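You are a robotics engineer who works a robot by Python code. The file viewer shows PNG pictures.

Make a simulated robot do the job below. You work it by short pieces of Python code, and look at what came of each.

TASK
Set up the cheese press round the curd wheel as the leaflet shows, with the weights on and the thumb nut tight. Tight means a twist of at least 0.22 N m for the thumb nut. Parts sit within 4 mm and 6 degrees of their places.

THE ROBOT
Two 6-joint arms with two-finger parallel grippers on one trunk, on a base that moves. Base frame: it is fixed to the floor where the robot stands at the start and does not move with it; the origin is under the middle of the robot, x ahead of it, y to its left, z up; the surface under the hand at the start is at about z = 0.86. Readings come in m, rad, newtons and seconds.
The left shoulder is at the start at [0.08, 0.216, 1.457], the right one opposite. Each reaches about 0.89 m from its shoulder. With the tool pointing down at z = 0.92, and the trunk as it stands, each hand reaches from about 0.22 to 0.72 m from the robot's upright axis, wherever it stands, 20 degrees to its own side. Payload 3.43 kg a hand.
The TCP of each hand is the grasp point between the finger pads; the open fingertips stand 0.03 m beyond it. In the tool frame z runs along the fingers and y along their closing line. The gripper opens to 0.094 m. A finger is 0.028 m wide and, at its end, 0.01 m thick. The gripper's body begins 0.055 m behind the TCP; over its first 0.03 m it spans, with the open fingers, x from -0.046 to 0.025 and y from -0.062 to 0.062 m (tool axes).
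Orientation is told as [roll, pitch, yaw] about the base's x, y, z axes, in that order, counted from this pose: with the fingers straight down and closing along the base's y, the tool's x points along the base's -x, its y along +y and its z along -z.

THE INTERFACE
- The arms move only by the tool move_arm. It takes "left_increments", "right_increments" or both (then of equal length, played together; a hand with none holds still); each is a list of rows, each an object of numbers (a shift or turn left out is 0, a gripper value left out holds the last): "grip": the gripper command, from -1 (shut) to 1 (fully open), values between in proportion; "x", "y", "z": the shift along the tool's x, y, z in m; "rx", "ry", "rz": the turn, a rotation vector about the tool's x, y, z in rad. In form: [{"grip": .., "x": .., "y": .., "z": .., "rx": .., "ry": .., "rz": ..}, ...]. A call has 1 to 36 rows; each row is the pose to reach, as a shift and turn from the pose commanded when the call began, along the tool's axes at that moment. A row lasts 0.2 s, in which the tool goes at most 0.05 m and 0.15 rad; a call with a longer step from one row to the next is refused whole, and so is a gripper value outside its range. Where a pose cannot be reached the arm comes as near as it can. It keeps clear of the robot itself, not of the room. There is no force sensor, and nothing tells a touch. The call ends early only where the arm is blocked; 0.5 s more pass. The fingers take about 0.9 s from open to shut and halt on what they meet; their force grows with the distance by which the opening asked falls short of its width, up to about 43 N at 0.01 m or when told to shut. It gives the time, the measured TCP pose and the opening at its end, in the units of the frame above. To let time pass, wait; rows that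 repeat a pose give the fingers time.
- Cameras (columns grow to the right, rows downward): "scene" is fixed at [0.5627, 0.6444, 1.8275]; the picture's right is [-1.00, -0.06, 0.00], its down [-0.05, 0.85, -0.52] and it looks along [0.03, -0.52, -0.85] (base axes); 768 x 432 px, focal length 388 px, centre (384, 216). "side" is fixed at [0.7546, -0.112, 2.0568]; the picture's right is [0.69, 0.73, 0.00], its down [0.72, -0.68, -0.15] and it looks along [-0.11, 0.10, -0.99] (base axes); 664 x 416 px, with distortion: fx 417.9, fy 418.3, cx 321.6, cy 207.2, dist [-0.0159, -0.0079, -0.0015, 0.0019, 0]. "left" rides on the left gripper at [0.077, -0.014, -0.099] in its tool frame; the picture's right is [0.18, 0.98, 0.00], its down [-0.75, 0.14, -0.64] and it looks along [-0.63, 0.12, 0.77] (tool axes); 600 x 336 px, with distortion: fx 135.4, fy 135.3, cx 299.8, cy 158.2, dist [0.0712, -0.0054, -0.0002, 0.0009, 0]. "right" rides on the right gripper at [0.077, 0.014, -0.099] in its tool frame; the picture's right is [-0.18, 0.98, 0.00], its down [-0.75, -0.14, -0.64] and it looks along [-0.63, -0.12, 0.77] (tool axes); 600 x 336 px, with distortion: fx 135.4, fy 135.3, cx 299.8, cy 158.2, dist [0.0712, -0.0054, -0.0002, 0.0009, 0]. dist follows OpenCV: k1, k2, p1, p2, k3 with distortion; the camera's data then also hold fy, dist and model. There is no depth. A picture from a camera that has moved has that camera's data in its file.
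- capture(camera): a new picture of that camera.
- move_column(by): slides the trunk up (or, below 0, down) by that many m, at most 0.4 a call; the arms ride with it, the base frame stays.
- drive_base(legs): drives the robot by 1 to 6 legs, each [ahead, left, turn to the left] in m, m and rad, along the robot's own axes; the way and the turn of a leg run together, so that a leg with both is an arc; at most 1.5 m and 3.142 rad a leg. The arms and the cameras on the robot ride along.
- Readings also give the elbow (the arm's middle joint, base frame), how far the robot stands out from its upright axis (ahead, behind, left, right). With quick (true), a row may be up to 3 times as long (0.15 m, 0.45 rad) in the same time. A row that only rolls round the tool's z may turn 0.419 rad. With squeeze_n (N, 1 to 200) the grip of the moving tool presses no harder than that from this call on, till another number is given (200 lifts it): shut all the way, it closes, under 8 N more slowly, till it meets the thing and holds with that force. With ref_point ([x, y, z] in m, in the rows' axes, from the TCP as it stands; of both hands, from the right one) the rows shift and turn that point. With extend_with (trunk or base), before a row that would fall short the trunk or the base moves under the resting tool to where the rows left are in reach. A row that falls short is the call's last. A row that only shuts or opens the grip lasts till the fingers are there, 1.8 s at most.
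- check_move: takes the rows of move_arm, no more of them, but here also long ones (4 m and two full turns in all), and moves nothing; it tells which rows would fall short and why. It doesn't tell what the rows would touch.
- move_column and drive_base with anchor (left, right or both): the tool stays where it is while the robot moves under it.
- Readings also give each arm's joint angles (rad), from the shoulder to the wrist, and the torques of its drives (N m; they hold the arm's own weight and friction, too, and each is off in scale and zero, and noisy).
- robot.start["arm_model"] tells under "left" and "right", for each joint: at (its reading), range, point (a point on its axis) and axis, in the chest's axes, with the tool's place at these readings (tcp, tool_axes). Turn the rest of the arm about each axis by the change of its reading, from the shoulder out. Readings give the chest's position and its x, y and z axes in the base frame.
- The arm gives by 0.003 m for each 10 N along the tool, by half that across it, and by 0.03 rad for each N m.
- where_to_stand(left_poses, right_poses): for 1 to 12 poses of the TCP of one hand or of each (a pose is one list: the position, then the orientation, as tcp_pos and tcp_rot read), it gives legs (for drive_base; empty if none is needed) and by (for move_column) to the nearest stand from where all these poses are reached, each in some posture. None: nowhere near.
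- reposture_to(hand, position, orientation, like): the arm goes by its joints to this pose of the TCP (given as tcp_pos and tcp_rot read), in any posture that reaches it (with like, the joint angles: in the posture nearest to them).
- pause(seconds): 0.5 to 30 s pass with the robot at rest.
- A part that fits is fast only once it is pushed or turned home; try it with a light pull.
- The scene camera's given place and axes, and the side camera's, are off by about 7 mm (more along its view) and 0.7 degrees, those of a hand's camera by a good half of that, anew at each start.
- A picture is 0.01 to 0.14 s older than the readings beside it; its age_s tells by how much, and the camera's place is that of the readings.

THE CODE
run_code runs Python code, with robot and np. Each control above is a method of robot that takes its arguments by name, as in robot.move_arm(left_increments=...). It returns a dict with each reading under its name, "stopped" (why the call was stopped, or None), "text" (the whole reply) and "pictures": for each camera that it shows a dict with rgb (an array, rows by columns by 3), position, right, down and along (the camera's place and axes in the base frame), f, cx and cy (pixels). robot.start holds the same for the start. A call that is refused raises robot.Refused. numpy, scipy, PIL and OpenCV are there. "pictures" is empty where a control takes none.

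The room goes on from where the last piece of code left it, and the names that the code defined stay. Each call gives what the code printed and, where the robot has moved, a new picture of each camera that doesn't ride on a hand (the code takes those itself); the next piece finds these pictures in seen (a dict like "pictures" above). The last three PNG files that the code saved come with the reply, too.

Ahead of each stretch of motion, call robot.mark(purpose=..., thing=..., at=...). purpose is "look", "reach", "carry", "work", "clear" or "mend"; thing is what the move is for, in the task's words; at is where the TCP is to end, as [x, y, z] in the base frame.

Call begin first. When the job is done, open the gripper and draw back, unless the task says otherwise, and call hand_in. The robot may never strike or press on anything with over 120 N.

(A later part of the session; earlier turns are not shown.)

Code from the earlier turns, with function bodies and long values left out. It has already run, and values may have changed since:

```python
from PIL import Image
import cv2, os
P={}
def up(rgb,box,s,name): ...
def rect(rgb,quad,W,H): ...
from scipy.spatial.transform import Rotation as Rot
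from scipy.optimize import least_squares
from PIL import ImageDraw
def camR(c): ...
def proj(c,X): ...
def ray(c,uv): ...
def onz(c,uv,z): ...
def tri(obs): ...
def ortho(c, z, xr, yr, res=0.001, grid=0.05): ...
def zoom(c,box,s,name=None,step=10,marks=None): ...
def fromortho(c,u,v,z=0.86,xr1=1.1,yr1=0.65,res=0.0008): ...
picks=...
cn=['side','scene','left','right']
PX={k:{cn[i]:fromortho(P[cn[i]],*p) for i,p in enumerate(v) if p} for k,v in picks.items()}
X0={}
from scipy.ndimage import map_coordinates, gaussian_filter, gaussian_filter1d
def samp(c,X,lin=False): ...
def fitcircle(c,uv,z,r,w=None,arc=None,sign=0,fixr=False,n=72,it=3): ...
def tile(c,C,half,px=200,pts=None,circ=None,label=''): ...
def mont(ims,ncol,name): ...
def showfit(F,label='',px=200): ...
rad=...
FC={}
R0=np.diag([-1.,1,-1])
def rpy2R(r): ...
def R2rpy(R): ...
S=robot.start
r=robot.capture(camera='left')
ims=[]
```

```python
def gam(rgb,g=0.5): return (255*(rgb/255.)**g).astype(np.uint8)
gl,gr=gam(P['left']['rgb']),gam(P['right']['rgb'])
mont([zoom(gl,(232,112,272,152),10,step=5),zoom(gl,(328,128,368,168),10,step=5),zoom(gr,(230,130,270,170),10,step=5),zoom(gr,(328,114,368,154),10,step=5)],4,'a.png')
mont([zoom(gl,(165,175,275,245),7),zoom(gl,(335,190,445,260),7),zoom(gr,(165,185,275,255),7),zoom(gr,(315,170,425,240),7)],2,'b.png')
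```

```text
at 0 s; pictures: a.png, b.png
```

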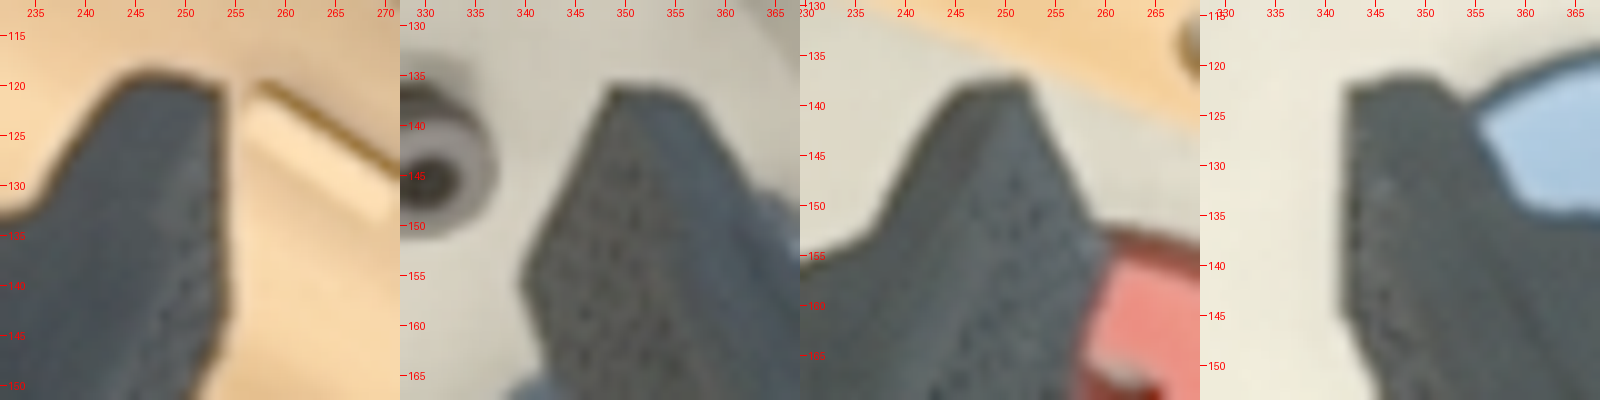

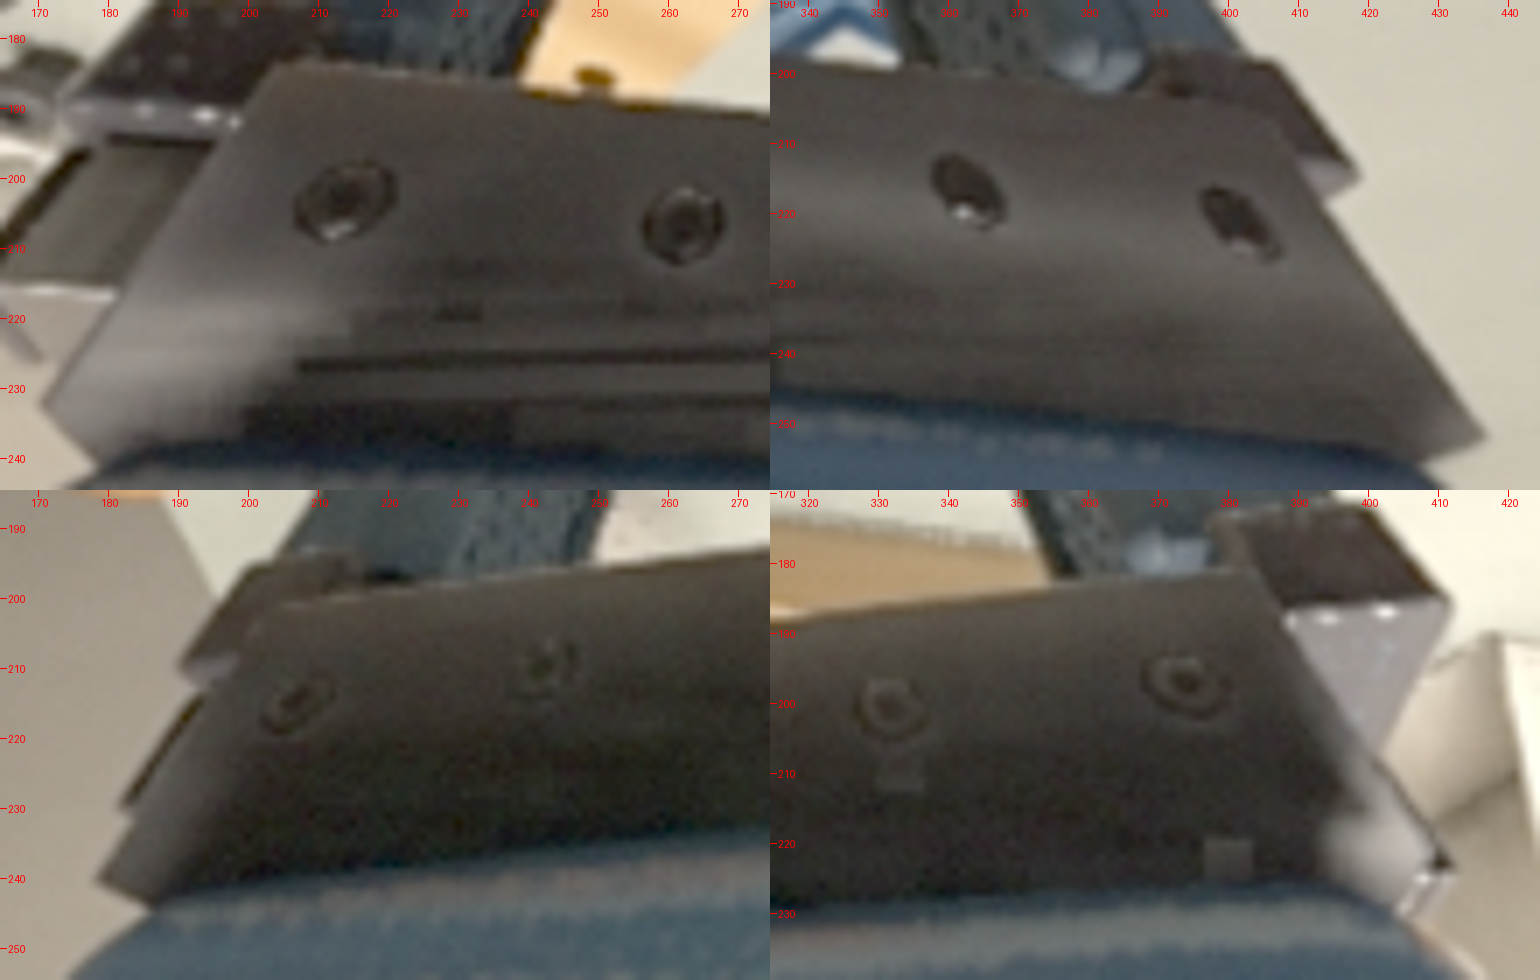

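```python
def orth(R):
    U,_,Vt=np.linalg.svd(R); return U@Vt
MOUNT={'left':(np.array([0.077,-0.014,-0.099]),orth(np.array([[0.1847,0.9828,0],[-0.754,0.1416,-0.6414],[-0.6304,0.1186,0.7672]]))),
       'right':(np.array([0.077,0.014,-0.099]),orth(np.array([[-0.1847,0.9828,0],[-0.754,-0.1416,-0.6414],[-0.6304,-0.1186,0.7672]])))}
AM=S['arm_model']
def fk_chest(h,q,full=False):
    m=AM[h]; R=np.eye(3); t=np.zeros(3); pts=[];axs=[]
    for i in range(7):
        a=np.array(m['axis'][i]); p=np.array(m['point'][i]); pts.append(R@p+t)
        if np.linalg.norm(a)<.5: axs.append(a); continue
        a=a/np.linalg.norm(a); axs.append(R@a)
        Ri=Rot.from_rotvec(a*(q[i]-m['at'][i])).as_matrix()
        t=t+R@(p-Ri@p); R=R@Ri
    out=(R@np.array(m['tcp'])+t, R@orth(np.array(m['tool_axes']).T))
    return out+(pts,axs) if full else out
def fk_read(r,h):
    p,R=fk_chest(h,r[h+'_joint angles']); C=orth(np.array(r['chest axes']).T)
    return np.array(r['chest position'])+C@p, C@R
def tool_from_cam(c,h):
    m,M=MOUNT[h]; R=camR(c).T@M; return np.array(c['position'])-R@m,R
def avgpose(L,w=None):
    w=np.ones(len(L)) if w is None else np.array(w,float)
    return sum(wi*l[0] for wi,l in zip(w,L))/w.sum(), orth(sum(wi*l[1] for wi,l in zip(w,L)))
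def rd(r,h): return np.array(r[h+'_tcp_pos']),rpy2R(r[h+'_tcp_rot'])
IM={}
for c in ['scene','side']: IM[c+'0']=dict(cam=c,pic=P[c])
for h in ['left','right']:
    L=[rd(S,h),fk_read(S,h),tool_from_cam(P[h],h)]
    for l in L: print(h,l[0],R2rpy(l[1]))
    IM[h+'0']=dict(cam=h,pic=P[h],tool=avgpose(L))
FIX={c:(np.array(P[c]['position']),camR(P[c])) for c in ['scene','side']}
CAL={c:np.zeros(6) for c in cn}
def mkcam(pic,pos,R):
    c={k:v for k,v in pic.items() if k in('rgb','f','fy','cx','cy','dist','_f')}
    c.update(position=pos,right=R[0],down=R[1],along=R[2]); return c
def calcam(im,cal=None,dp=None):
    n=im['cam']; cal=CAL[n] if cal is None else cal
    dR=Rot.from_rotvec(cal[3:]).as_matrix()
    if n in FIX: return mkcam(im['pic'],FIX[n][0]+cal[:3],dR@FIX[n][1])
    p,R=im['tool']; m,M=MOUNT[n]
    dp=im.get('dp') if dp is None else dp
    if dp is not None: p=p+dp[:3]; R=Rot.from_rotvec(dp[3:]).as_matrix()@R
    return mkcam(im['pic'],p+R@(m+cal[:3]),dR@M@R.T)
# features on the gripper: name, sign of y, pixel
GF={'left':[('near',-1,254.0,120.0),('far',-1,254.8,143.0),('near',1,348.4,135.8),('far',1,339.3,155.8),('s1',-1,213.9,203.1),('s2',-1,262.1,206.6),('s2',1,362.8,216.9),('s1',1,401.8,221.4),('pt',-1,203.9,183.5),('pb',-1,170.2,232.1),('pb',1,437.1,251.8)],
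'right':[('near',-1,252.2,136.8),('far',-1,260.7,155.5),('near',1,341.8,121.7),('far',1,341.7,145.0),('s1',-1,206.9,215.1),('s2',-1,242.4,209.9),('s2',1,331.8,200.8),('s1',1,374.1,197.6),('pt',1,383.8,180.5),('pb',-1,178.1,240.1),('pb',1,412.4,223.1)]}
GX={'near':np.array([.014,.047,.03]),'far':np.array([-.014,.047,.03]),'s1':np.array([.025,.045,-.05]),'s2':np.array([.025,.025,-.05]),'pt':np.array([.025,.055,-.04]),'pb':np.array([.025,.055,-.065])}
OBS=[] # image, point, uv, sigma
good={'A':'side scene left right','B':'side scene left right','C':'side left right','D':'side scene left','b1':'side scene right','b2':'side right','b3':'side scene','b4':'scene right','green':'side scene left','red':'side scene right','black':'side right','nut':'side scene left','u1':'side scene left','u2':'side scene right','u3':'side scene left','u4':'side scene left','cup':'side scene left','orange':'side scene right','mould':'side scene','curd':'side scene','foll':'side scene left','knob':'side scene left','p2':'side scene left','p3':'side scene left'}
for k,v in good.items():
    for c in v.split():
        s=0.25 if k in 'A B C D b1 b2 b3 b4 orange curd mould foll'.split() else 0.4
        if (k,c) in [('C','right'),('A','left'),('A','right'),('red','right'),('black','side')]: s=0.6
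        OBS.append((c+'0',k,FC[k,c]['uv'],s))
for k in ['r1','r2','r3','r4','p1','p4','ring','drain']:
    for c,uv in PX[k].items(): OBS.append((c+'0',k,uv,0.6))
XW={k:v.copy() for k,v in X0.items()}
SAMEZ=[['A','B','C','D'],['b1','b2','b3','b4'],['r1','r2','r3','r4'],['u1','u2','u3','u4'],['p1','p2','p3','p4']]
EXTRA=[]
def fproj(pic,pos,R,X):
    Y=(X-pos)@R.T; x=Y[:,0]/Y[:,2]; y=Y[:,1]/Y[:,2]
    if 'dist' in pic:
        k1,k2,p1,p2,k3=pic['dist']; r2=x*x+y*y; g=1+k1*r2+k2*r2*r2
        x,y=x*g+2*p1*x*y+p2*(r2+2*x*x), y*g+p1*(r2+2*y*y)+2*p2*x*y
    return np.stack([pic['f']*x+pic['cx'],pic.get('fy',pic['f'])*y+pic['cy']],-1)
def BA(verbose=True,sp=0.0005,sr=0.001):
    pn=sorted({o[1] for o in OBS}); gn=list(GX); used=sorted({o[0] for o in OBS}); hn=[i for i in used if 'tool' in IM[i]]
    byim={i:([pn.index(o[1]) for o in OBS if o[0]==i],np.array([o[2] for o in OBS if o[0]==i]),np.array([o[3] for o in OBS if o[0]==i])) for i in used}
    x0=np.concatenate([CAL[c] for c in cn]+[XW[k] for k in pn]+[GX[k] for k in gn]+[IM[i].get('dp',np.zeros(6)) for i in hn])
    a=24;b=a+3*len(pn);e=b+3*len(gn)
    def un(x): return {c:x[6*i:6*i+6] for i,c in enumerate(cn)},x[a:b].reshape(-1,3),dict(zip(gn,x[b:e].reshape(-1,3))),dict(zip(hn,x[e:].reshape(-1,6)))
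    def res(x,rep=False):
        cal,X,G,dp=un(x); r=[]
        for i in used:
            c=calcam(IM[i],cal[IM[i]['cam']],dp.get(i)); idx,uv,s=byim[i]
            d=fproj(c,c['position'],np.array([c['right'],c['down'],c['along']]),X[idx])-uv
            if rep: print(i,'rms %.2f'%np.sqrt((d**2).mean()),' '.join('%s(%.1f,%.1f)'%(pn[j],*dd) for j,dd,ss in zip(idx,d,s) if np.linalg.norm(dd)>2*ss))
            d=d/s[:,None]; n=np.linalg.norm(d,axis=1,keepdims=True)+1e-9
            r.append((d*np.sqrt(4*np.log1p(n*n/4))/n).ravel())
        for h in GF:
            m,M=MOUNT[h]; Xg=np.array([G[g[0]]*[1,g[1],1] for g in GF[h]])
            d=fproj(P[h],m+cal[h][:3],Rot.from_rotvec(cal[h][3:]).as_matrix()@M,Xg)-np.array([g[2:] for g in GF[h]])
            if rep: print(h,'gripper rms %.2f'%np.sqrt((d**2).mean()))
            r.append(d.ravel()/0.4)
        r.append([(G['near'][0]+G['far'][0])/.0005,(G['near'][0]-.014)/.001,(G['near'][1]-.047)/.0003,(G['far'][1]-.047)/.0003,(G['near'][2]-.03)/.001,(G['far'][2]-G['near'][2])/.0002,(G['s1'][0]-G['s2'][0])/.0002,(G['s1'][2]-G['s2'][2])/.0002,(G['pt'][0]-G['pb'][0])/.0003,(G['pt'][0]-G['s1'][0])/.001,(G['pt'][0]-.025)/.003])
        for c in cn: r.append(cal[c]/(np.array([.006]*3+[.01]*3) if c in FIX else np.array([.003]*3+[.006]*3)))
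        for i in hn: r.append(dp[i]/np.array([sp]*3+[sr]*3))
        D=dict(zip(pn,X))
        for g in SAMEZ:
            z=np.array([D[k][2] for k in g if k in D]); r.append((z-z.mean())/.0002)
        for f in EXTRA: r.append(np.atleast_1d(f(D)))
        return np.concatenate(r)
    o=least_squares(res,x0,x_scale=0.001,max_nfev=40)
    cal,X,G,dp=un(o.x)
    CAL.update(cal);XW.update(dict(zip(pn,X)));GX.update(G)
    for i in hn: IM[i]['dp']=dp[i]
    sd=np.sqrt(np.diag(np.linalg.pinv(o.jac.T@o.jac))); sc,sX,_,_=un(sd)
    global SD; SD=dict(zip(pn,sX))
    if verbose:
        res(o.x,True)
        for c in cn: print(c,cal[c]*1e3,'+-',sc[c]*1e3)
    return o
o=BA()
for k in XW: print(k,XW[k],SD[k]*1e3)
print(GX)
```

```text
left [0.5235 0.1877 1.0003] [0.001 0.    0.   ]
left [0.522  0.1874 1.0001] [0.0001 0.0009 0.    ]
left [0.5222 0.1862 1.0006] [0.0015 0.0001 0.001 ]
right [ 0.4847 -0.259   1.0001] [0.001 0.    0.   ]
right [ 0.485  -0.259   1.0002] [-0.0001  0.0001  0.    ]
right [ 0.4848 -0.2594  0.999 ] [ 0.0014 -0.      0.001 ]
left0 rms 0.14 
right0 rms 0.11 
scene0 rms 0.12 
side0 rms 0.26 green(0.7,-1.3)
left gripper rms 0.35
right gripper rms 0.53
side [ 2.0702 -4.5243  4.4457  2.2806 -7.0346  3.1724] +- [3.9648 3.9598 2.5042 3.5493 3.0544 1.6797]
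scene [ 6.0705 -4.2109 -2.3602 -5.4188  6.9335  4.0706] +- [2.9925 2.301  3.5773 2.639  2.7046 2.0423]
left [-1.7814 -1.9216  6.5736  1.7806 -2.2072 -4.1053] +- [0.5352 0.2718 1.0482 2.5821 1.7137 1.3058]
right [ 2.0411  2.9359  1.543   0.1931 -0.4894  5.9438] +- [0.5547 0.3034 1.0582 2.552  1.8576 1.3407]
A [0.6829 0.1127 0.9155] [1.043  0.7652 1.2753]
B [ 0.6    -0.0359  0.9155] [0.8039 0.5496 1.254 ]
C [0.4815 0.0303 0.9155] [0.6822 0.561  1.256 ]
D [0.5641 0.1791 0.9155] [0.8526 0.6424 1.2707]
b1 [ 0.5244 -0.3168  0.873 ] [0.945  0.8571 1.585 ]
b2 [ 0.4242 -0.4536  0.873 ] [0.8833 1.2931 1.5932]
b3 [ 0.3143 -0.3726  0.8729] [1.0603 1.262  1.5972]
b4 [ 0.4154 -0.2363  0.8729] [0.7277 0.6205 1.5864]
green [0.5696 0.4736 0.8716] [1.1495 1.5205 1.7155]
red [ 0.6061 -0.3686  0.8729] [1.2841 1.4061 2.2101]
black [ 0.432  -0.0838  0.8882] [0.7775 1.8113 2.6866]
nut [0.7088 0.2141 0.8716] [1.3302 0.9921 1.8923]
u1 [0.5812 0.2555 0.8812] [1.0456 0.9349 1.4676]
u2 [0.7298 0.0528 0.8812] [1.2398 0.9236 1.4633]
u3 [ 0.7112 -0.0769  0.8812] [1.2179 0.9239 1.4669]
u4 [ 0.7781 -0.0893  0.8811] [1.3605 0.998  1.4691]
cup [0.5249 0.3217 0.9023] [0.9577 1.0958 1.7022]
orange [ 0.5568 -0.5002  0.9179] [1.0664 1.4236 1.5579]
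mould [ 0.6972 -0.4536  0.9444] [1.2852 1.5651 2.2733]
curd [ 0.7899 -0.3175  0.9033] [1.334 1.299 2.241]
foll [ 0.5731 -0.1411  0.8683] [0.8962 0.889  1.4925]
knob [ 0.573  -0.1407  0.8946] [0.9475 1.1598 1.5488]
ring [0.4716 0.1341 0.8686] [0.9116 0.9398 3.2972]
p1 [ 0.9177 -0.1601  0.888 ] [2.0398 1.4467 1.6764]
p2 [ 0.8729 -0.2425  0.888 ] [1.5732 1.2332 1.6722]
p3 [ 0.7897 -0.1987  0.8881] [1.3906 1.1176 1.6657]
p4 [ 0.8345 -0.1151  0.888 ] [1.702  1.2947 1.674 ]
r1 [ 0.715  -0.1641  1.0899] [1.4949 1.6626 2.0294]
r2 [ 0.7017 -0.2021  1.0899] [1.4939 1.6935 2.0294]
r3 [ 0.6881 -0.2401  1.0899] [1.506  1.7438 2.0298]
r4 [ 0.6742 -0.2775  1.0899] [1.518  1.7757 2.0296]
drain [ 0.8535 -0.1818  0.8694] [1.8533 1.7924 2.3191]
{'near': array([0.0134, 0.047 , 0.0292]), 'far': array([-0.0133,  0.0473,  0.0291]), 's1': array([ 0.0237,  0.0388, -0.063 ]), 's2': array([ 0.0237,  0.0213, -0.063 ]), 'pt': array([ 0.0227,  0.0468, -0.054 ]), 'pb': array([ 0.0225,  0.0469, -0.0728])}
at 0 s; pictures: none, as the robot has not moved
```

```python
def rotv(a,t):
    K=np.array([[0,-a[2],a[1]],[a[2],0,-a[0]],[-a[1],a[0],0]]); return np.eye(3)+np.sin(t)*K+(1-np.cos(t))*K@K
_A={h:[(np.array(a)/max(np.linalg.norm(a),1e-9),np.array(p)) for a,p in zip(AM[h]['axis'],AM[h]['point'])] for h in AM}
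_T={h:(np.array(AM[h]['tcp']),orth(np.array(AM[h]['tool_axes']).T)) for h in AM}
JI=[0,1,3,4,5,6]
def fkj(h,q):
    R=np.eye(3);t=np.zeros(3);ps=[];ax=[]
    for i in JI:
        a,p=_A[h][i]; ps.append(R@p+t); ax.append(R@a); Ri=rotv(a,q[i]-AM[h]['at'][i]); t=t+R@(p-Ri@p); R=R@Ri
    p=R@_T[h][0]+t; ax=np.array(ax); ps=np.array(ps)
    return p,R@_T[h][1],np.vstack([np.cross(ax,p-ps).T,ax.T]),ps
def Rz(a): return rotv([0,0,1.],a)
def ik(h,p,R,stand=(0,0,0,1.4565),q0=None,n=60):
    C=Rz(stand[2]); pc=C.T@(np.array(p)-[stand[0],stand[1],stand[3]]); Rc=C.T@R
    q=np.array(AM[h]['at'] if q0 is None else q0,float); rg=np.array(AM[h]['range'])
    for k in range(n):
        pp,RR,J,ps=fkj(h,q); e=np.r_[pc-pp,Rot.from_matrix(Rc@RR.T).as_rotvec()]
        if np.abs(e).max()<1e-5: break
        W=np.diag([1,1,1,.3,.3,.3]); dq=np.linalg.solve((W@J).T@(W@J)+1e-5*np.eye(6),(W@J).T@(W@e))
        q[JI]+=dq*min(1,0.4/np.abs(dq).max()); q[3]=max(q[3],0.05)
    m=np.minimum(q-rg[:,0],rg[:,1]-q)[JI]; m[2]=min(m[2],q[3]-0.3)
    return q,(m.min() if np.abs(e).max()<1e-3 else -1-np.abs(e).max())
def ori(yaw,pitch=0,roll=0):
    # yaw about base z; pitch>0: fingers point forward (to the side away from the camera); degrees
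    return Rz(np.radians(yaw))@rotv([0,1.,0],-np.radians(pitch))@rotv([1.,0,0],np.radians(roll))@R0
for cz in (1.505,1.4565,1.35,1.25):
  for pt in (0,15,30):
    s=''
    for z in (0.89,0.96,1.0,1.05,1.1,1.15,1.19):
        ok=[d for d in np.arange(0.2,0.85,0.01) if ik('right',[0.08+d,-0.2156,z],ori(0,pt),(0,0,0,cz))[1]>0.02]
        s+=' %.2f:%s'%(z,'%.2f-%.2f'%(ok[0],ok[-1]) if ok else '   --    ')
    print(cz,pt,s)
```

```text
1.505 0  0.89:0.20-0.54 0.96:0.20-0.59 1.00:0.20-0.61 1.05:0.43-0.63 1.10:0.52-0.65 1.15:0.58-0.66 1.19:0.61-0.67
1.505 15  0.89:0.20-0.59 0.96:0.20-0.64 1.00:0.20-0.66 1.05:0.20-0.68 1.10:0.24-0.70 1.15:0.49-0.71 1.19:0.55-0.72
1.505 30  0.89:0.20-0.62 0.96:0.20-0.67 1.00:0.20-0.70 1.05:0.20-0.72 1.10:0.26-0.74 1.15:0.32-0.76 1.19:0.34-0.77
1.4565 0  0.89:0.20-0.57 0.96:0.20-0.61 1.00:0.42-0.63 1.05:0.52-0.65 1.10:0.58-0.66 1.15:0.62-0.67 1.19:0.64-0.68
1.4565 15  0.89:0.20-0.62 0.96:0.20-0.66 1.00:0.20-0.68 1.05:0.23-0.70 1.10:0.48-0.71 1.15:0.56-0.72 1.19:0.60-0.73
1.4565 30  0.89:0.20-0.66 0.96:0.20-0.70 1.00:0.20-0.72 1.05:0.26-0.74 1.10:0.31-0.76 1.15:0.35-0.77 1.19:0.49-0.77
1.35 0  0.89:0.20-0.63 0.96:0.54-0.65 1.00:0.58-0.66 1.05:0.62-0.67 1.10:0.65-0.68 1.15:0.66-0.68 1.19:0.67-0.68
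1.35 15  0.89:0.20-0.68 0.96:0.25-0.70 1.00:0.50-0.71 1.05:0.57-0.72 1.10:0.62-0.73 1.15:0.65-0.73 1.19:0.67-0.73
1.35 30  0.89:0.20-0.72 0.96:0.28-0.75 1.00:0.32-0.76 1.05:0.40-0.77 1.10:0.52-0.78 1.15:0.58-0.78 1.19:0.62-0.78
1.25 0  0.89:0.58-0.66 0.96:0.63-0.67 1.00:0.65-0.68 1.05:0.66-0.68 1.10:0.67-0.68 1.15:0.67-0.67 1.19:   --    
1.25 15  0.89:0.48-0.71 0.96:0.58-0.72 1.00:0.62-0.73 1.05:0.65-0.73 1.10:0.67-0.73 1.15:0.69-0.72 1.19:0.69-0.72
1.25 30  0.89:0.31-0.76 0.96:0.43-0.77 1.00:0.52-0.78 1.05:0.58-0.78 1.10:0.62-0.78 1.15:0.65-0.78 1.19:0.67-0.77
at 0 s; pictures: none, as the robot has not moved
```

```python
C0={c:calcam(IM[c+'0']) for c in cn}
def otile(c,C,half,px=500,yaw=0,grid=0.01,label='',pts=None,g=1.0):
    # top view of the plane z=C[2]; up = direction yaw; ticks in mm from C (u up, v left)
    s=np.linspace(half,-half,px); V,U=np.meshgrid(s,s); R=Rz(np.radians(yaw))
    X=np.asarray(C)+U[...,None]*R[:,0]+V[...,None]*R[:,1]
    im=Image.fromarray((255*np.clip(samp(c,X)/255,0,1)**g).astype(np.uint8)); d=ImageDraw.Draw(im)
    T=lambda a:(half-a)/(2*half)*(px-1)
    if grid:
        n=int(half/grid)
        for i in range(-n,n+1):
            for j in range(-n,n+1): d.point((T(i*grid),T(j*grid)),fill=(255,0,0))
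            if i%2==0 or n<7: d.text((T(i*grid)-6,px-12),'%d'%round(i*grid*1e3),fill=(255,0,0)); d.text((0,T(i*grid)-5),'%d'%round(i*grid*1e3),fill=(255,0,0))
    if pts is not None:
        for p in pts:
            l=R.T@(np.array([p[0],p[1],C[2]])-C); d.point((T(l[1]),T(l[0])),fill=(0,255,255))
    d.text((30,2),label,fill=(255,0,0)); return im
O=np.mean([XW[k] for k in 'ABCD'],0)
uu=(XW['A']+XW['B']-XW['C']-XW['D']); vv=(XW['A']+XW['D']-XW['B']-XW['C'])
PY=np.degrees(np.arctan2(uu[1],uu[0])+np.arctan2(vv[1],vv[0])-np.pi/2)/2
print(O,PY,np.linalg.norm(uu)/2,np.linalg.norm(vv)/2)
mont([otile(C0[c],O+[0,0,0.004],0.12,700,PY,label=c) for c in cn],2,'a.png')
mont([otile(C0[c],np.array([0.675,0.36,0.872]),0.12,700,-24,label=c) for c in cn[:3]]+[zoom(P['scene'],(305,283,393,371),8)],2,'b.png')
```

```text
[0.5821 0.0715 0.9155] -29.147221855307663 0.1359237688535308 0.1701185464619194
at 0 s; pictures: a.png, b.png
```

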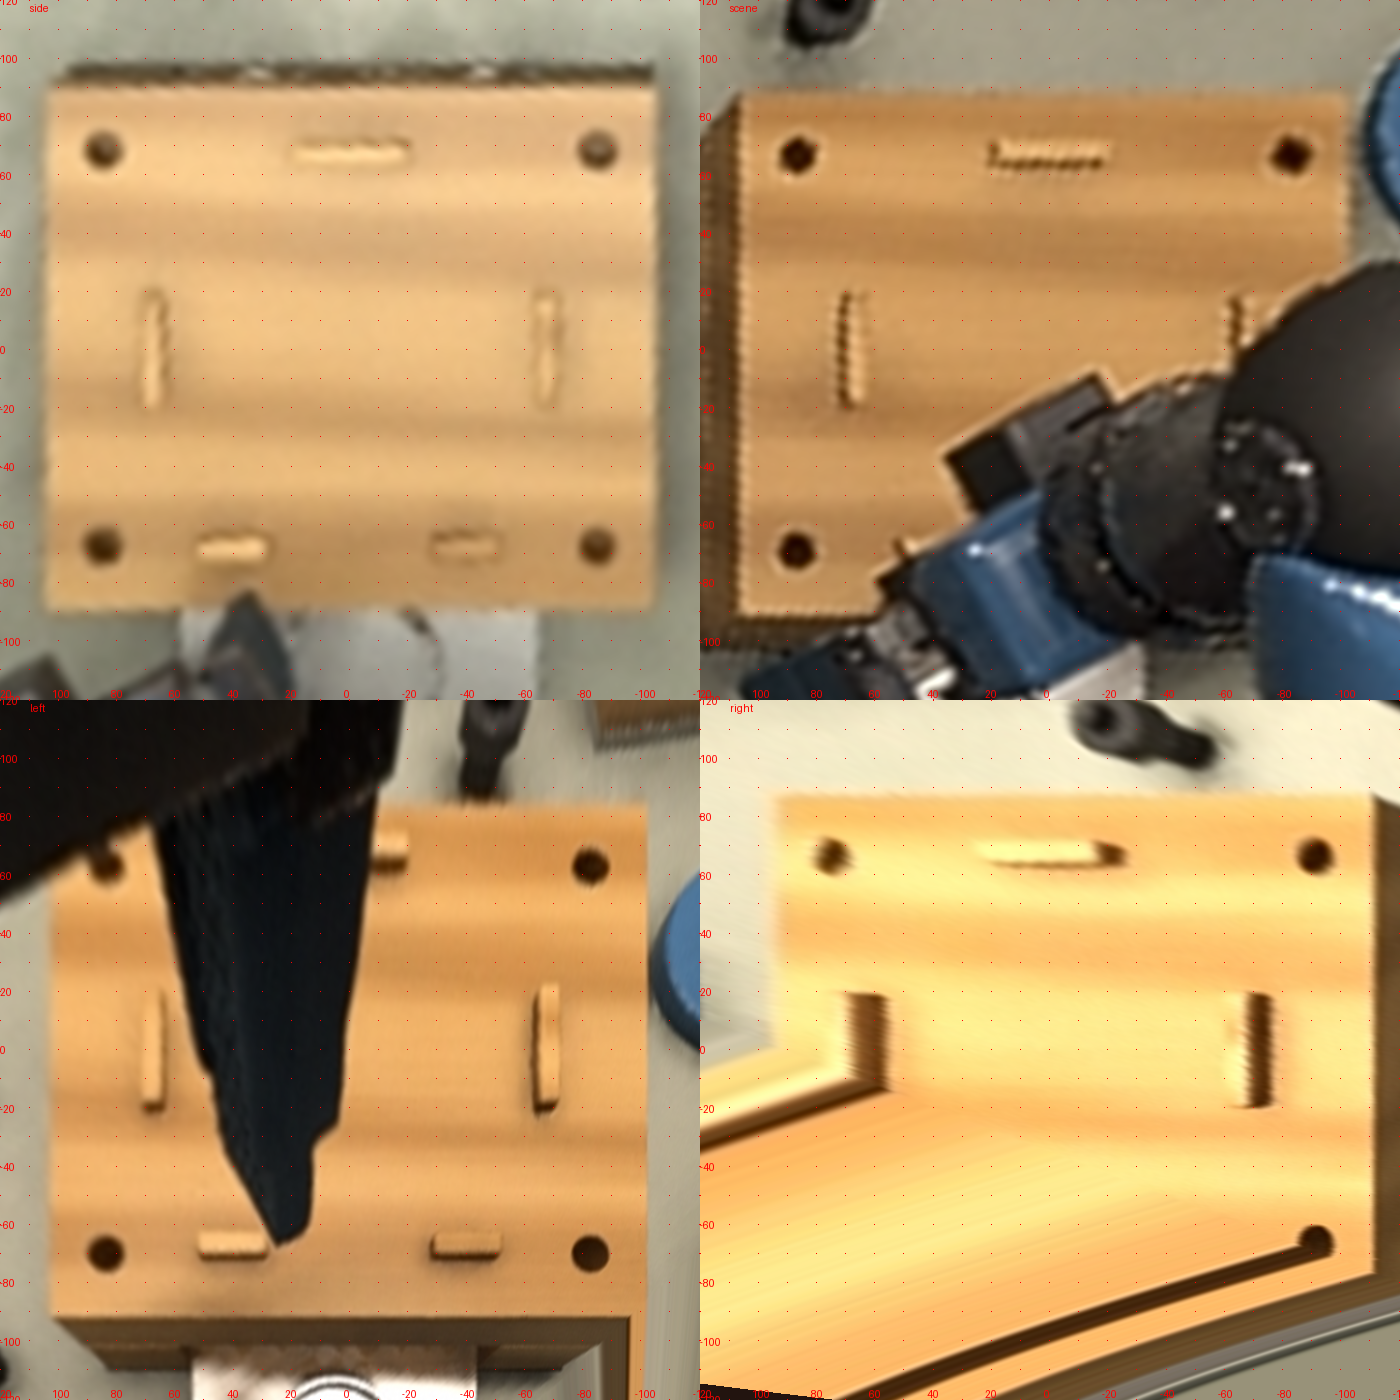

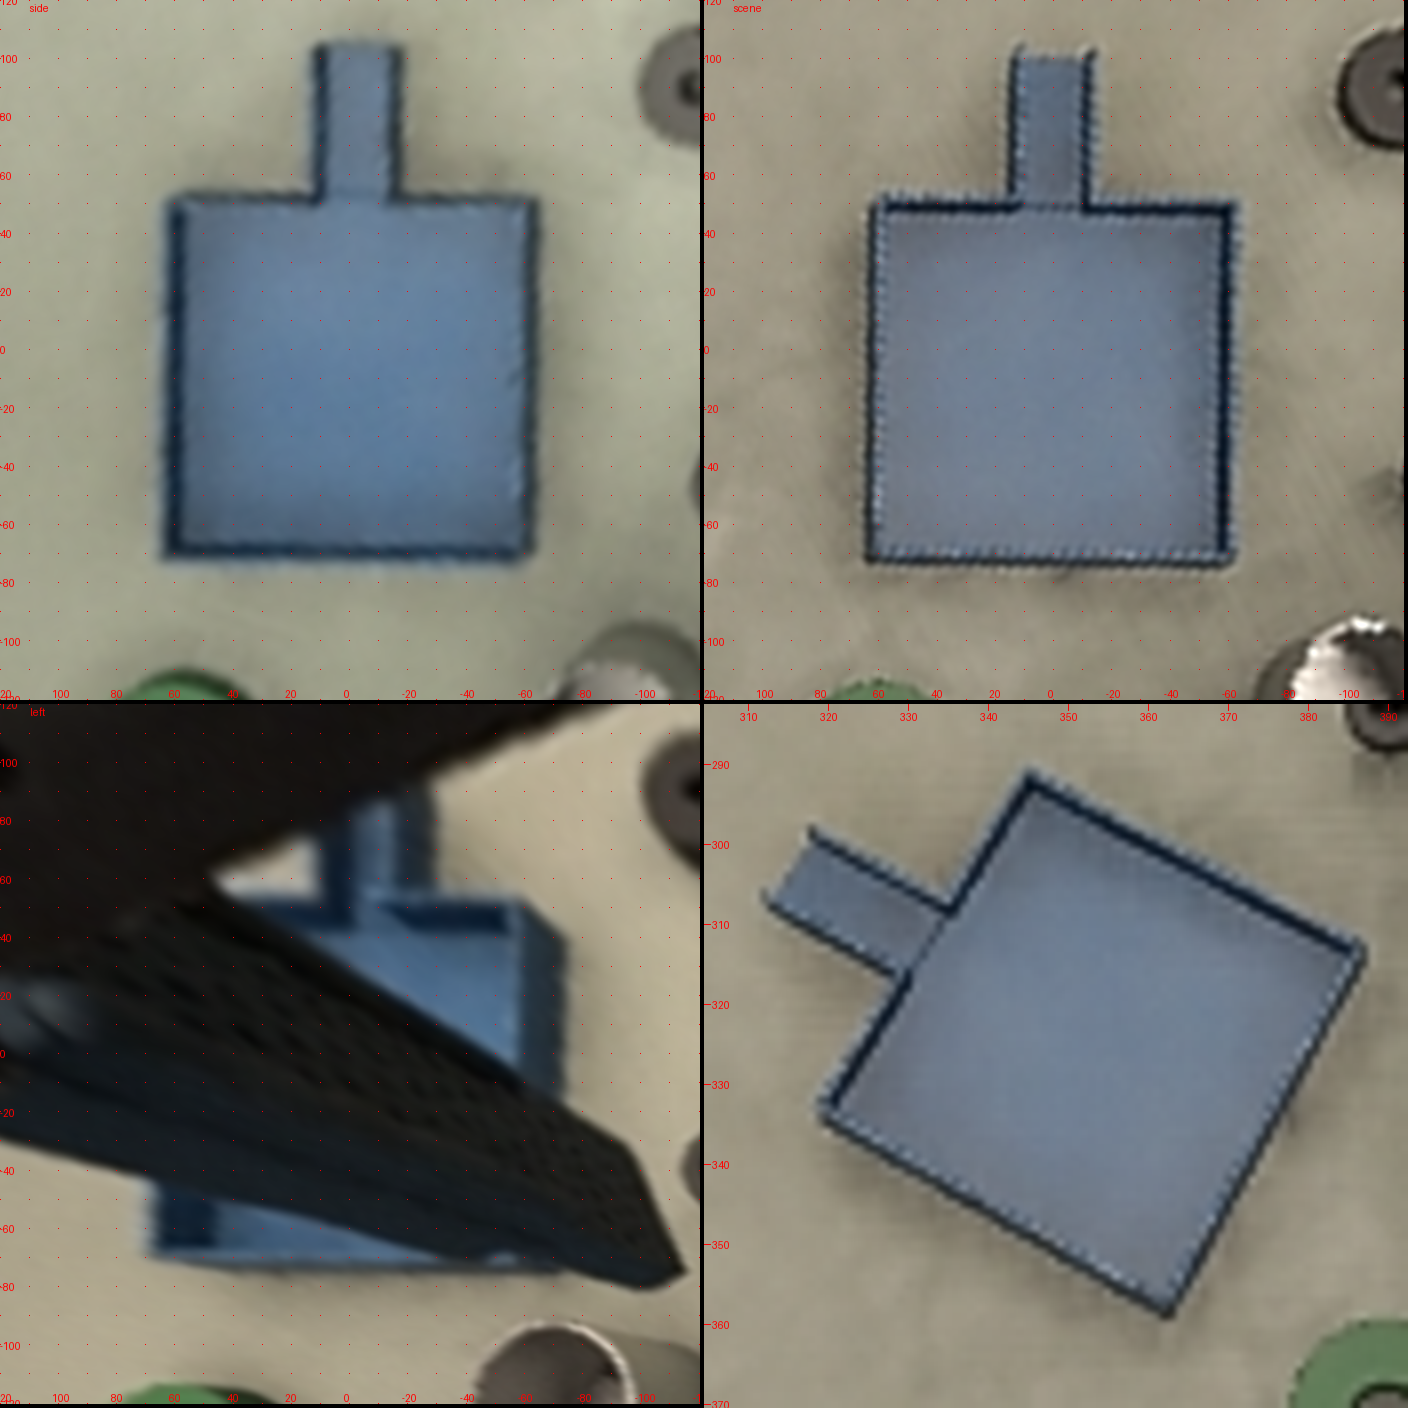

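```python
from scipy.spatial.transform import Slerp
CMD={'left':[np.array([0.5222,0.1873,1.0001]),R0.copy(),0.094],'right':[np.array([0.4848,-0.2591,1.0001]),R0.copy(),0.094]}
LAST=dict(S); LOG=[]
def stand(r=None):
    r=r or LAST; a=r['chest axes'][0]; return (*r['chest position'][:2],np.arctan2(a[1],a[0]),r['chest position'][2])
def W(p=None,R=None,g=None,v=0.2,w=0.6,hold=0): return dict(p=p,R=R,g=g,v=v,w=w,hold=hold)
def plan(h,wps,T=0.4,start=None):
    p,R,g=start or CMD[h]; dt=0.02; Ps=[p];Qs=[Rot.from_matrix(R).as_quat()];Gs=[g]
    for w in wps:
        p1=p if w['p'] is None else np.array(w['p'],float); R1=R if w['R'] is None else w['R']; g1=g if w['g'] is None else w['g']
        rv=Rot.from_matrix(R1@R.T).as_rotvec(); n=int(np.ceil(max(np.linalg.norm(p1-p)/w['v'],np.linalg.norm(rv)/w['w'],w['hold'],dt)/dt))
        for k in range(1,n+1):
            s=k/n; Ps.append(p+(p1-p)*s); q=(Rot.from_rotvec(rv*s)*Rot.from_matrix(R)).as_quat(); Qs.append(q if q@Qs[-1]>0 else -q); Gs.append(g+(g1-g)*s)
        p,R,g=p1,R1,g1
    A=np.c_[Ps,Qs,Gs]; m=max(1,int(round(T/dt)))
    A=np.r_[[A[0]]*(m-1),A,[A[-1]]*(m-1)]; A=np.stack([np.convolve(A[:,i],np.ones(m)/m,'valid') for i in range(8)],1)
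    n=int(np.ceil((len(A)-1)*dt/0.2-1e-6)); t=np.arange(1,n+1)/n*(len(A)-1)
    B=np.stack([np.interp(t,np.arange(len(A)),A[:,i]) for i in range(8)],1)
    return [(b[:3],Rot.from_quat(b[3:7]).as_matrix(),b[7]) for b in B]
def rows(h,path):
    p0,Rr,_=CMD[h]; out=[]
    for p,R,g in path:
        d=Rr.T@(p-p0); rv=Rot.from_matrix(Rr.T@R).as_rotvec()
        out.append(dict(x=float(d[0]),y=float(d[1]),z=float(d[2]),rx=float(rv[0]),ry=float(rv[1]),rz=float(rv[2]),grip=float(np.clip(g/0.047-1,-1,1))))
    return out
def ikpath(h,path,st=None,q=None):
    st=st or stand(); q=LAST[h+'_joint angles'] if q is None else q; ms=[];qs=[]
    for p,R,g in path:
        q,m=ik(h,p,R,st,q); ms.append(m); qs.append(q)
    return np.array(ms),np.array(qs)
def meas(h,r=None):
    r=r or LAST; return avgpose([rd(r,h),fk_read(r,h)])
def report(h):
    p,R=meas(h); pc,Rc,g=CMD[h]
    print('%s t=%.1f tcp'%(h,LAST['t']),p,'err mm',np.round((p-pc)*1e3,1),'mrad',np.round(Rot.from_matrix(R@Rc.T).as_rotvec()*1e3,1),'w',LAST[h+'_gripper_width'],'tq',LAST[h+'_joint torques'],'chest z',LAST['chest position'][2])
def run(left=None,right=None,**kw):
    global LAST
    paths={h:list(p) for h,p in (('left',left),('right',right)) if p is not None}
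    n=max(len(p) for p in paths.values())
    for h in paths:
        paths[h]+= [paths[h][-1]]*(n-len(paths[h]))
    for a in range(0,n,36):
        r=robot.move_arm(**{h+'_increments':rows(h,p[a:a+36]) for h,p in paths.items()},**kw)
        LAST=r
        for h,p in paths.items(): CMD[h]=list(p[a:a+36][-1]); LOG.append((h,list(CMD[h]),{k:v for k,v in r.items() if k!='pictures'}))
        if r['stopped']:
            print('STOPPED',r['text']); 
            for h in paths: report(h)
            raise RuntimeError('stopped')
    for h in paths: report(h)
    return r
def go(h,wps,T=0.4,minm=0.0,**kw):
    path=plan(h,wps,T); ms,_=ikpath(h,path)
    if ms.min()<minm: print(ms); raise RuntimeError('out of reach')
    return run(**{h:path},**kw)
def grip(h,g,**kw):
    return run(**{h:[(CMD[h][0],CMD[h][1],g)]},**kw)
def column(by):
    global LAST
    LAST=robot.move_column(by=by)
    for h in CMD: CMD[h][0]=CMD[h][0]+[0,0,by]; report(h)
    if LAST['stopped']: print(LAST['text'])
def snap(c,name):
    pic=robot.capture(camera=c)['pictures'][c]; im=dict(cam=c,pic=pic)
    if c in MOUNT: im['tool']=avgpose([rd(LAST,c),fk_read(LAST,c),tool_from_cam(pic,c)]); im['cmd']=list(CMD[c])
    IM[name]=im; return calcam(im)
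def mark(purpose,thing,at): robot.mark(purpose=purpose,thing=thing,at=[float(round(v,4)) for v in at])
PIT=25
def rodgrip(top,yaw):
    R=ori(yaw,PIT); return np.array(top)-[0,0,0.015]-R[:,2]*0.01,R
pg,Rg=rodgrip(XW['r1'],-5); print(pg)
st=(0,0,0,1.4565+0.045)
pr=plan('right',[W([0.60,-0.2,1.135],ori(-3,PIT),0.04),W(pg+[-0.015,0,0.055],Rg,0.028,v=0.15)],start=(CMD['right'][0]+[0,0,.045],R0,0.094))
print(ikpath('right',pr,st)[0])
pl=plan('left',[W([0.45,0.37,1.04],ori(-25,8),0.075)],start=(CMD['left'][0]+[0,0,.045],R0,0.094))
print(ikpath('left',pl,st)[0])
for k,yw in zip('ADBC',(28,38,19,31)):
    for z in (1.09,1.165):
        p,R=rodgrip([*XW[k][:2],z],yw); print(k,z,ik('right',p,R,st))
```

```text
[ 0.7108 -0.1637  1.084 ]
[0.0209 0.056  0.1112 0.1745 0.2391 0.2884 0.3259 0.3677 0.4023 0.4155]
[0.0478 0.0542 0.0663 0.0799 0.0924 0.1    0.1022]
A 1.09 (array([-0.4997,  0.7583,  0.    ,  0.9463, -0.0047, -1.2684,  0.0114]), np.float64(0.6462983935892357))
A 1.165 (array([-0.4997,  0.7925,  0.    ,  1.1185, -0.0045, -1.4749,  0.0104]), np.float64(0.5322653866772955))
D 1.09 (array([-0.687 ,  0.5452,  0.    ,  1.3263, -0.01  , -1.4354,  0.0229]), np.float64(0.5717468571373323))
D 1.165 (array([-0.687 ,  0.6077,  0.    ,  1.4619, -0.0099, -1.6335,  0.0209]), np.float64(0.3736091396085446))
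B 1.09 (array([-0.3326,  0.338 ,  0.    ,  1.6592, -0.0003, -1.5611,  0.0009]), np.float64(0.4460760894047058))
B 1.165 (array([-0.3326,  0.4212,  0.    ,  1.7847, -0.0003, -1.7698,  0.0009]), np.float64(0.23733885395016907))
C 1.09 (array([-0.551 ,  0.133 ,  0.    ,  1.9465, -0.004 , -1.6433,  0.0087]), np.float64(0.3637962598299129))
C 1.165 (array([-0.551 ,  0.2358,  0.    ,  2.0749, -0.0042, -1.8745,  0.0078]), np.float64(0.1325815503700689))
at 0 s; pictures: none, as the robot has not moved
```

```python
mark('reach','first post',pg)
column(0.045)
pr=plan('right',[W([0.60,-0.2,1.14],ori(-3,PIT),0.04),W(pg+[-0.01,0,0.055],Rg,0.028,v=0.15)])
pl=plan('left',[W([0.45,0.37,1.04],ori(-25,8),0.075,v=0.14)])
run(left=pl,right=pr)
c1=snap('right','right1'); l1=snap('left','left1'); sc1=calcam(dict(cam='scene',pic=robot.capture(camera='scene')['pictures']['scene']))
zoom(c1,(0,0,600,336),2,'a.png',step=50,marks=proj(c1,np.array(list(XW.values()))))
zoom(l1,(0,0,600,336),2,'b.png',step=50,marks=proj(l1,np.array(list(XW.values()))))
```

```text
left t=1.2 tcp [0.5227 0.1875 1.0441] err mm [ 0.5  0.2 -1. ] mrad [0.5 0.1 0. ] w 0.094 tq [-1.39, 15.7, 0.7, 8.74, -0.01, -0.01, 0.0] chest z 1.4998
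right t=1.2 tcp [ 0.4852 -0.2592  1.0441] err mm [ 0.4 -0.1 -1. ] mrad [0.5 0.2 0. ] w 0.0938 tq [-0.03, 13.29, -1.76, 7.01, 0.02, -0.07, -0.05] chest z 1.4998
left t=3.8 tcp [0.4496 0.371  1.0397] err mm [-0.4  1.  -0.3] mrad [3.8 3.6 0.8] w 0.079 tq [-1.07, 12.19, 0.94, 8.97, 0.08, 0.12, -0.04] chest z 1.4998
right t=3.8 tcp [ 0.7001 -0.1634  1.1394] err mm [-0.7  0.3  0.5] mrad [0.3 3.6 1.1] w 0.0285 tq [-0.1, 20.25, -1.73, 7.36, -0.03, 0.58, -0.06] chest z 1.4998
at 4 s; pictures: scene, side, a.png, b.png
```

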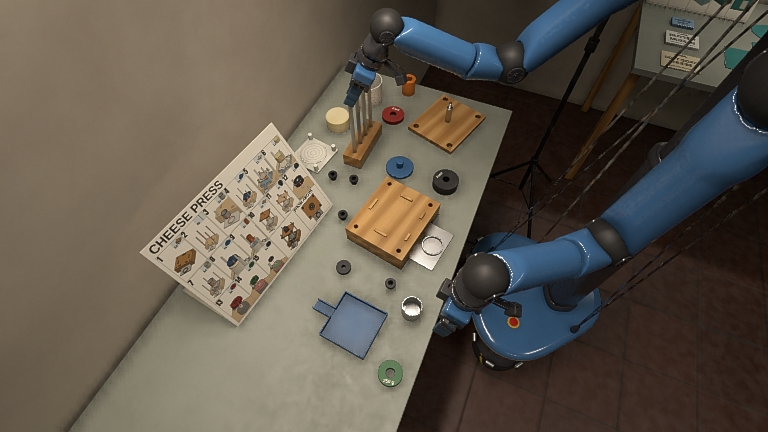

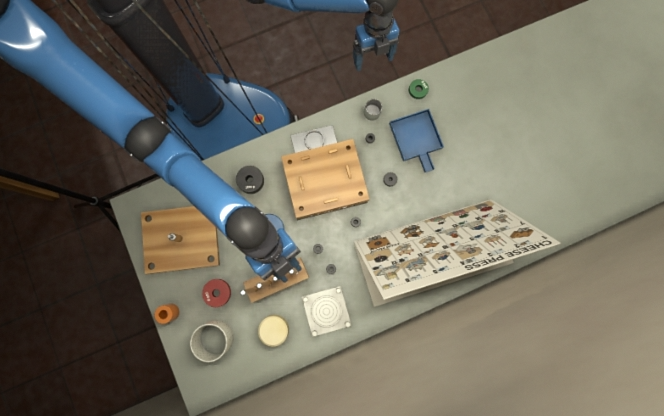

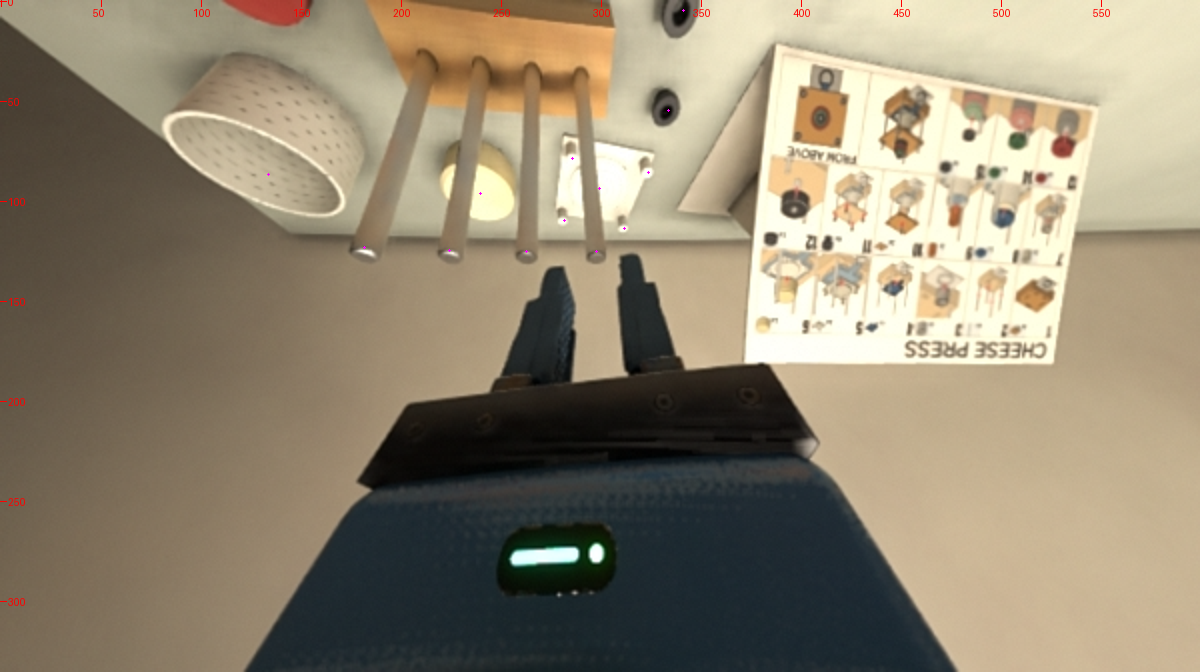

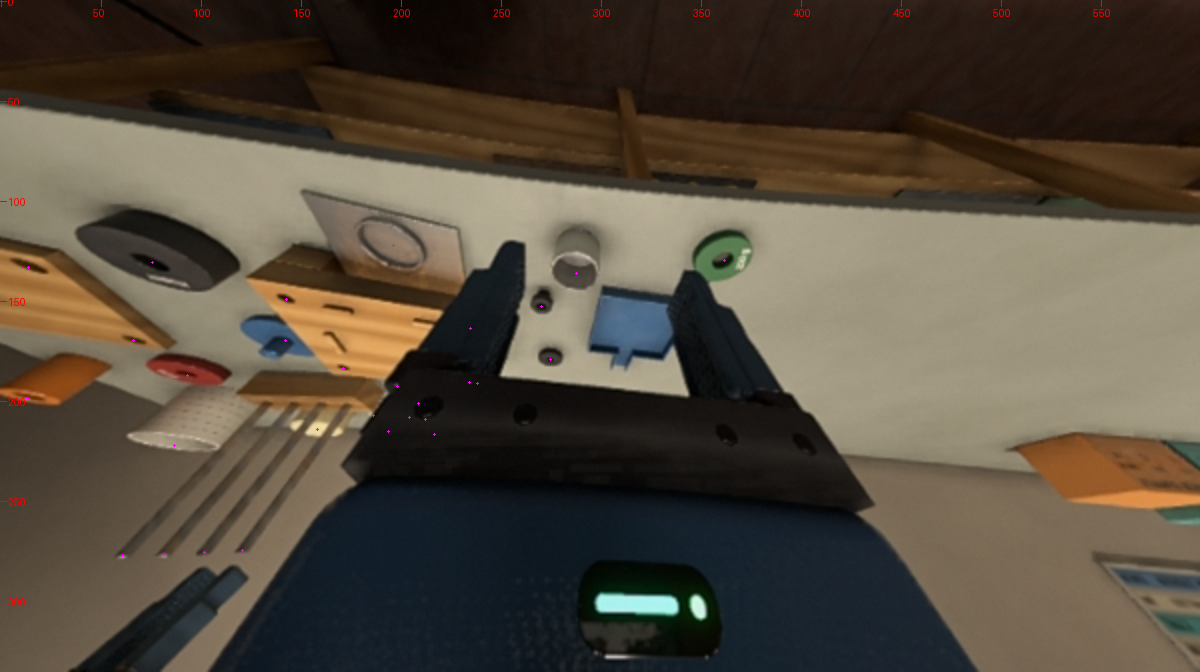

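```python
def leaf(c,quad,Wd=1600,H=1120,g=1.6):
    d=ray(c,quad)@camR(c).T; n=(d[:,:2]/d[:,2:]).astype(np.float32)
    M=cv2.getPerspectiveTransform(np.float32([[0,0],[Wd,0],[Wd,H],[0,H]]),n)
    U,V=np.meshgrid(np.arange(Wd),np.arange(H)); q=np.stack([U,V,np.ones_like(U)],-1)@M.T; q/=q[...,2:]
    X=c['position']+q@camR(c); return Image.fromarray((255*np.clip(samp(c,X)/255,0,1)**g).astype(np.uint8))
leaf(c1,[(526,181.5),(371.5,181),(388,22),(549,52)]).save('a.png')
mont([zoom(c1,(165,105,325,145),9,marks=proj(c1,np.array(list(XW.values())))),zoom(c1,(185,10,345,65),9),zoom(l1,(50,255,130,290),9,marks=proj(l1,np.array(list(XW.values()))))],1,'b.png')
s1=snap('scene','scene1'); d1=snap('side','side1')
mont([zoom(s1,(335,5,425,125),8),zoom(d1,(220,195,320,315),8)],2,'c.png')
```

```text
at 4 s; pictures: a.png, b.png, c.png
```

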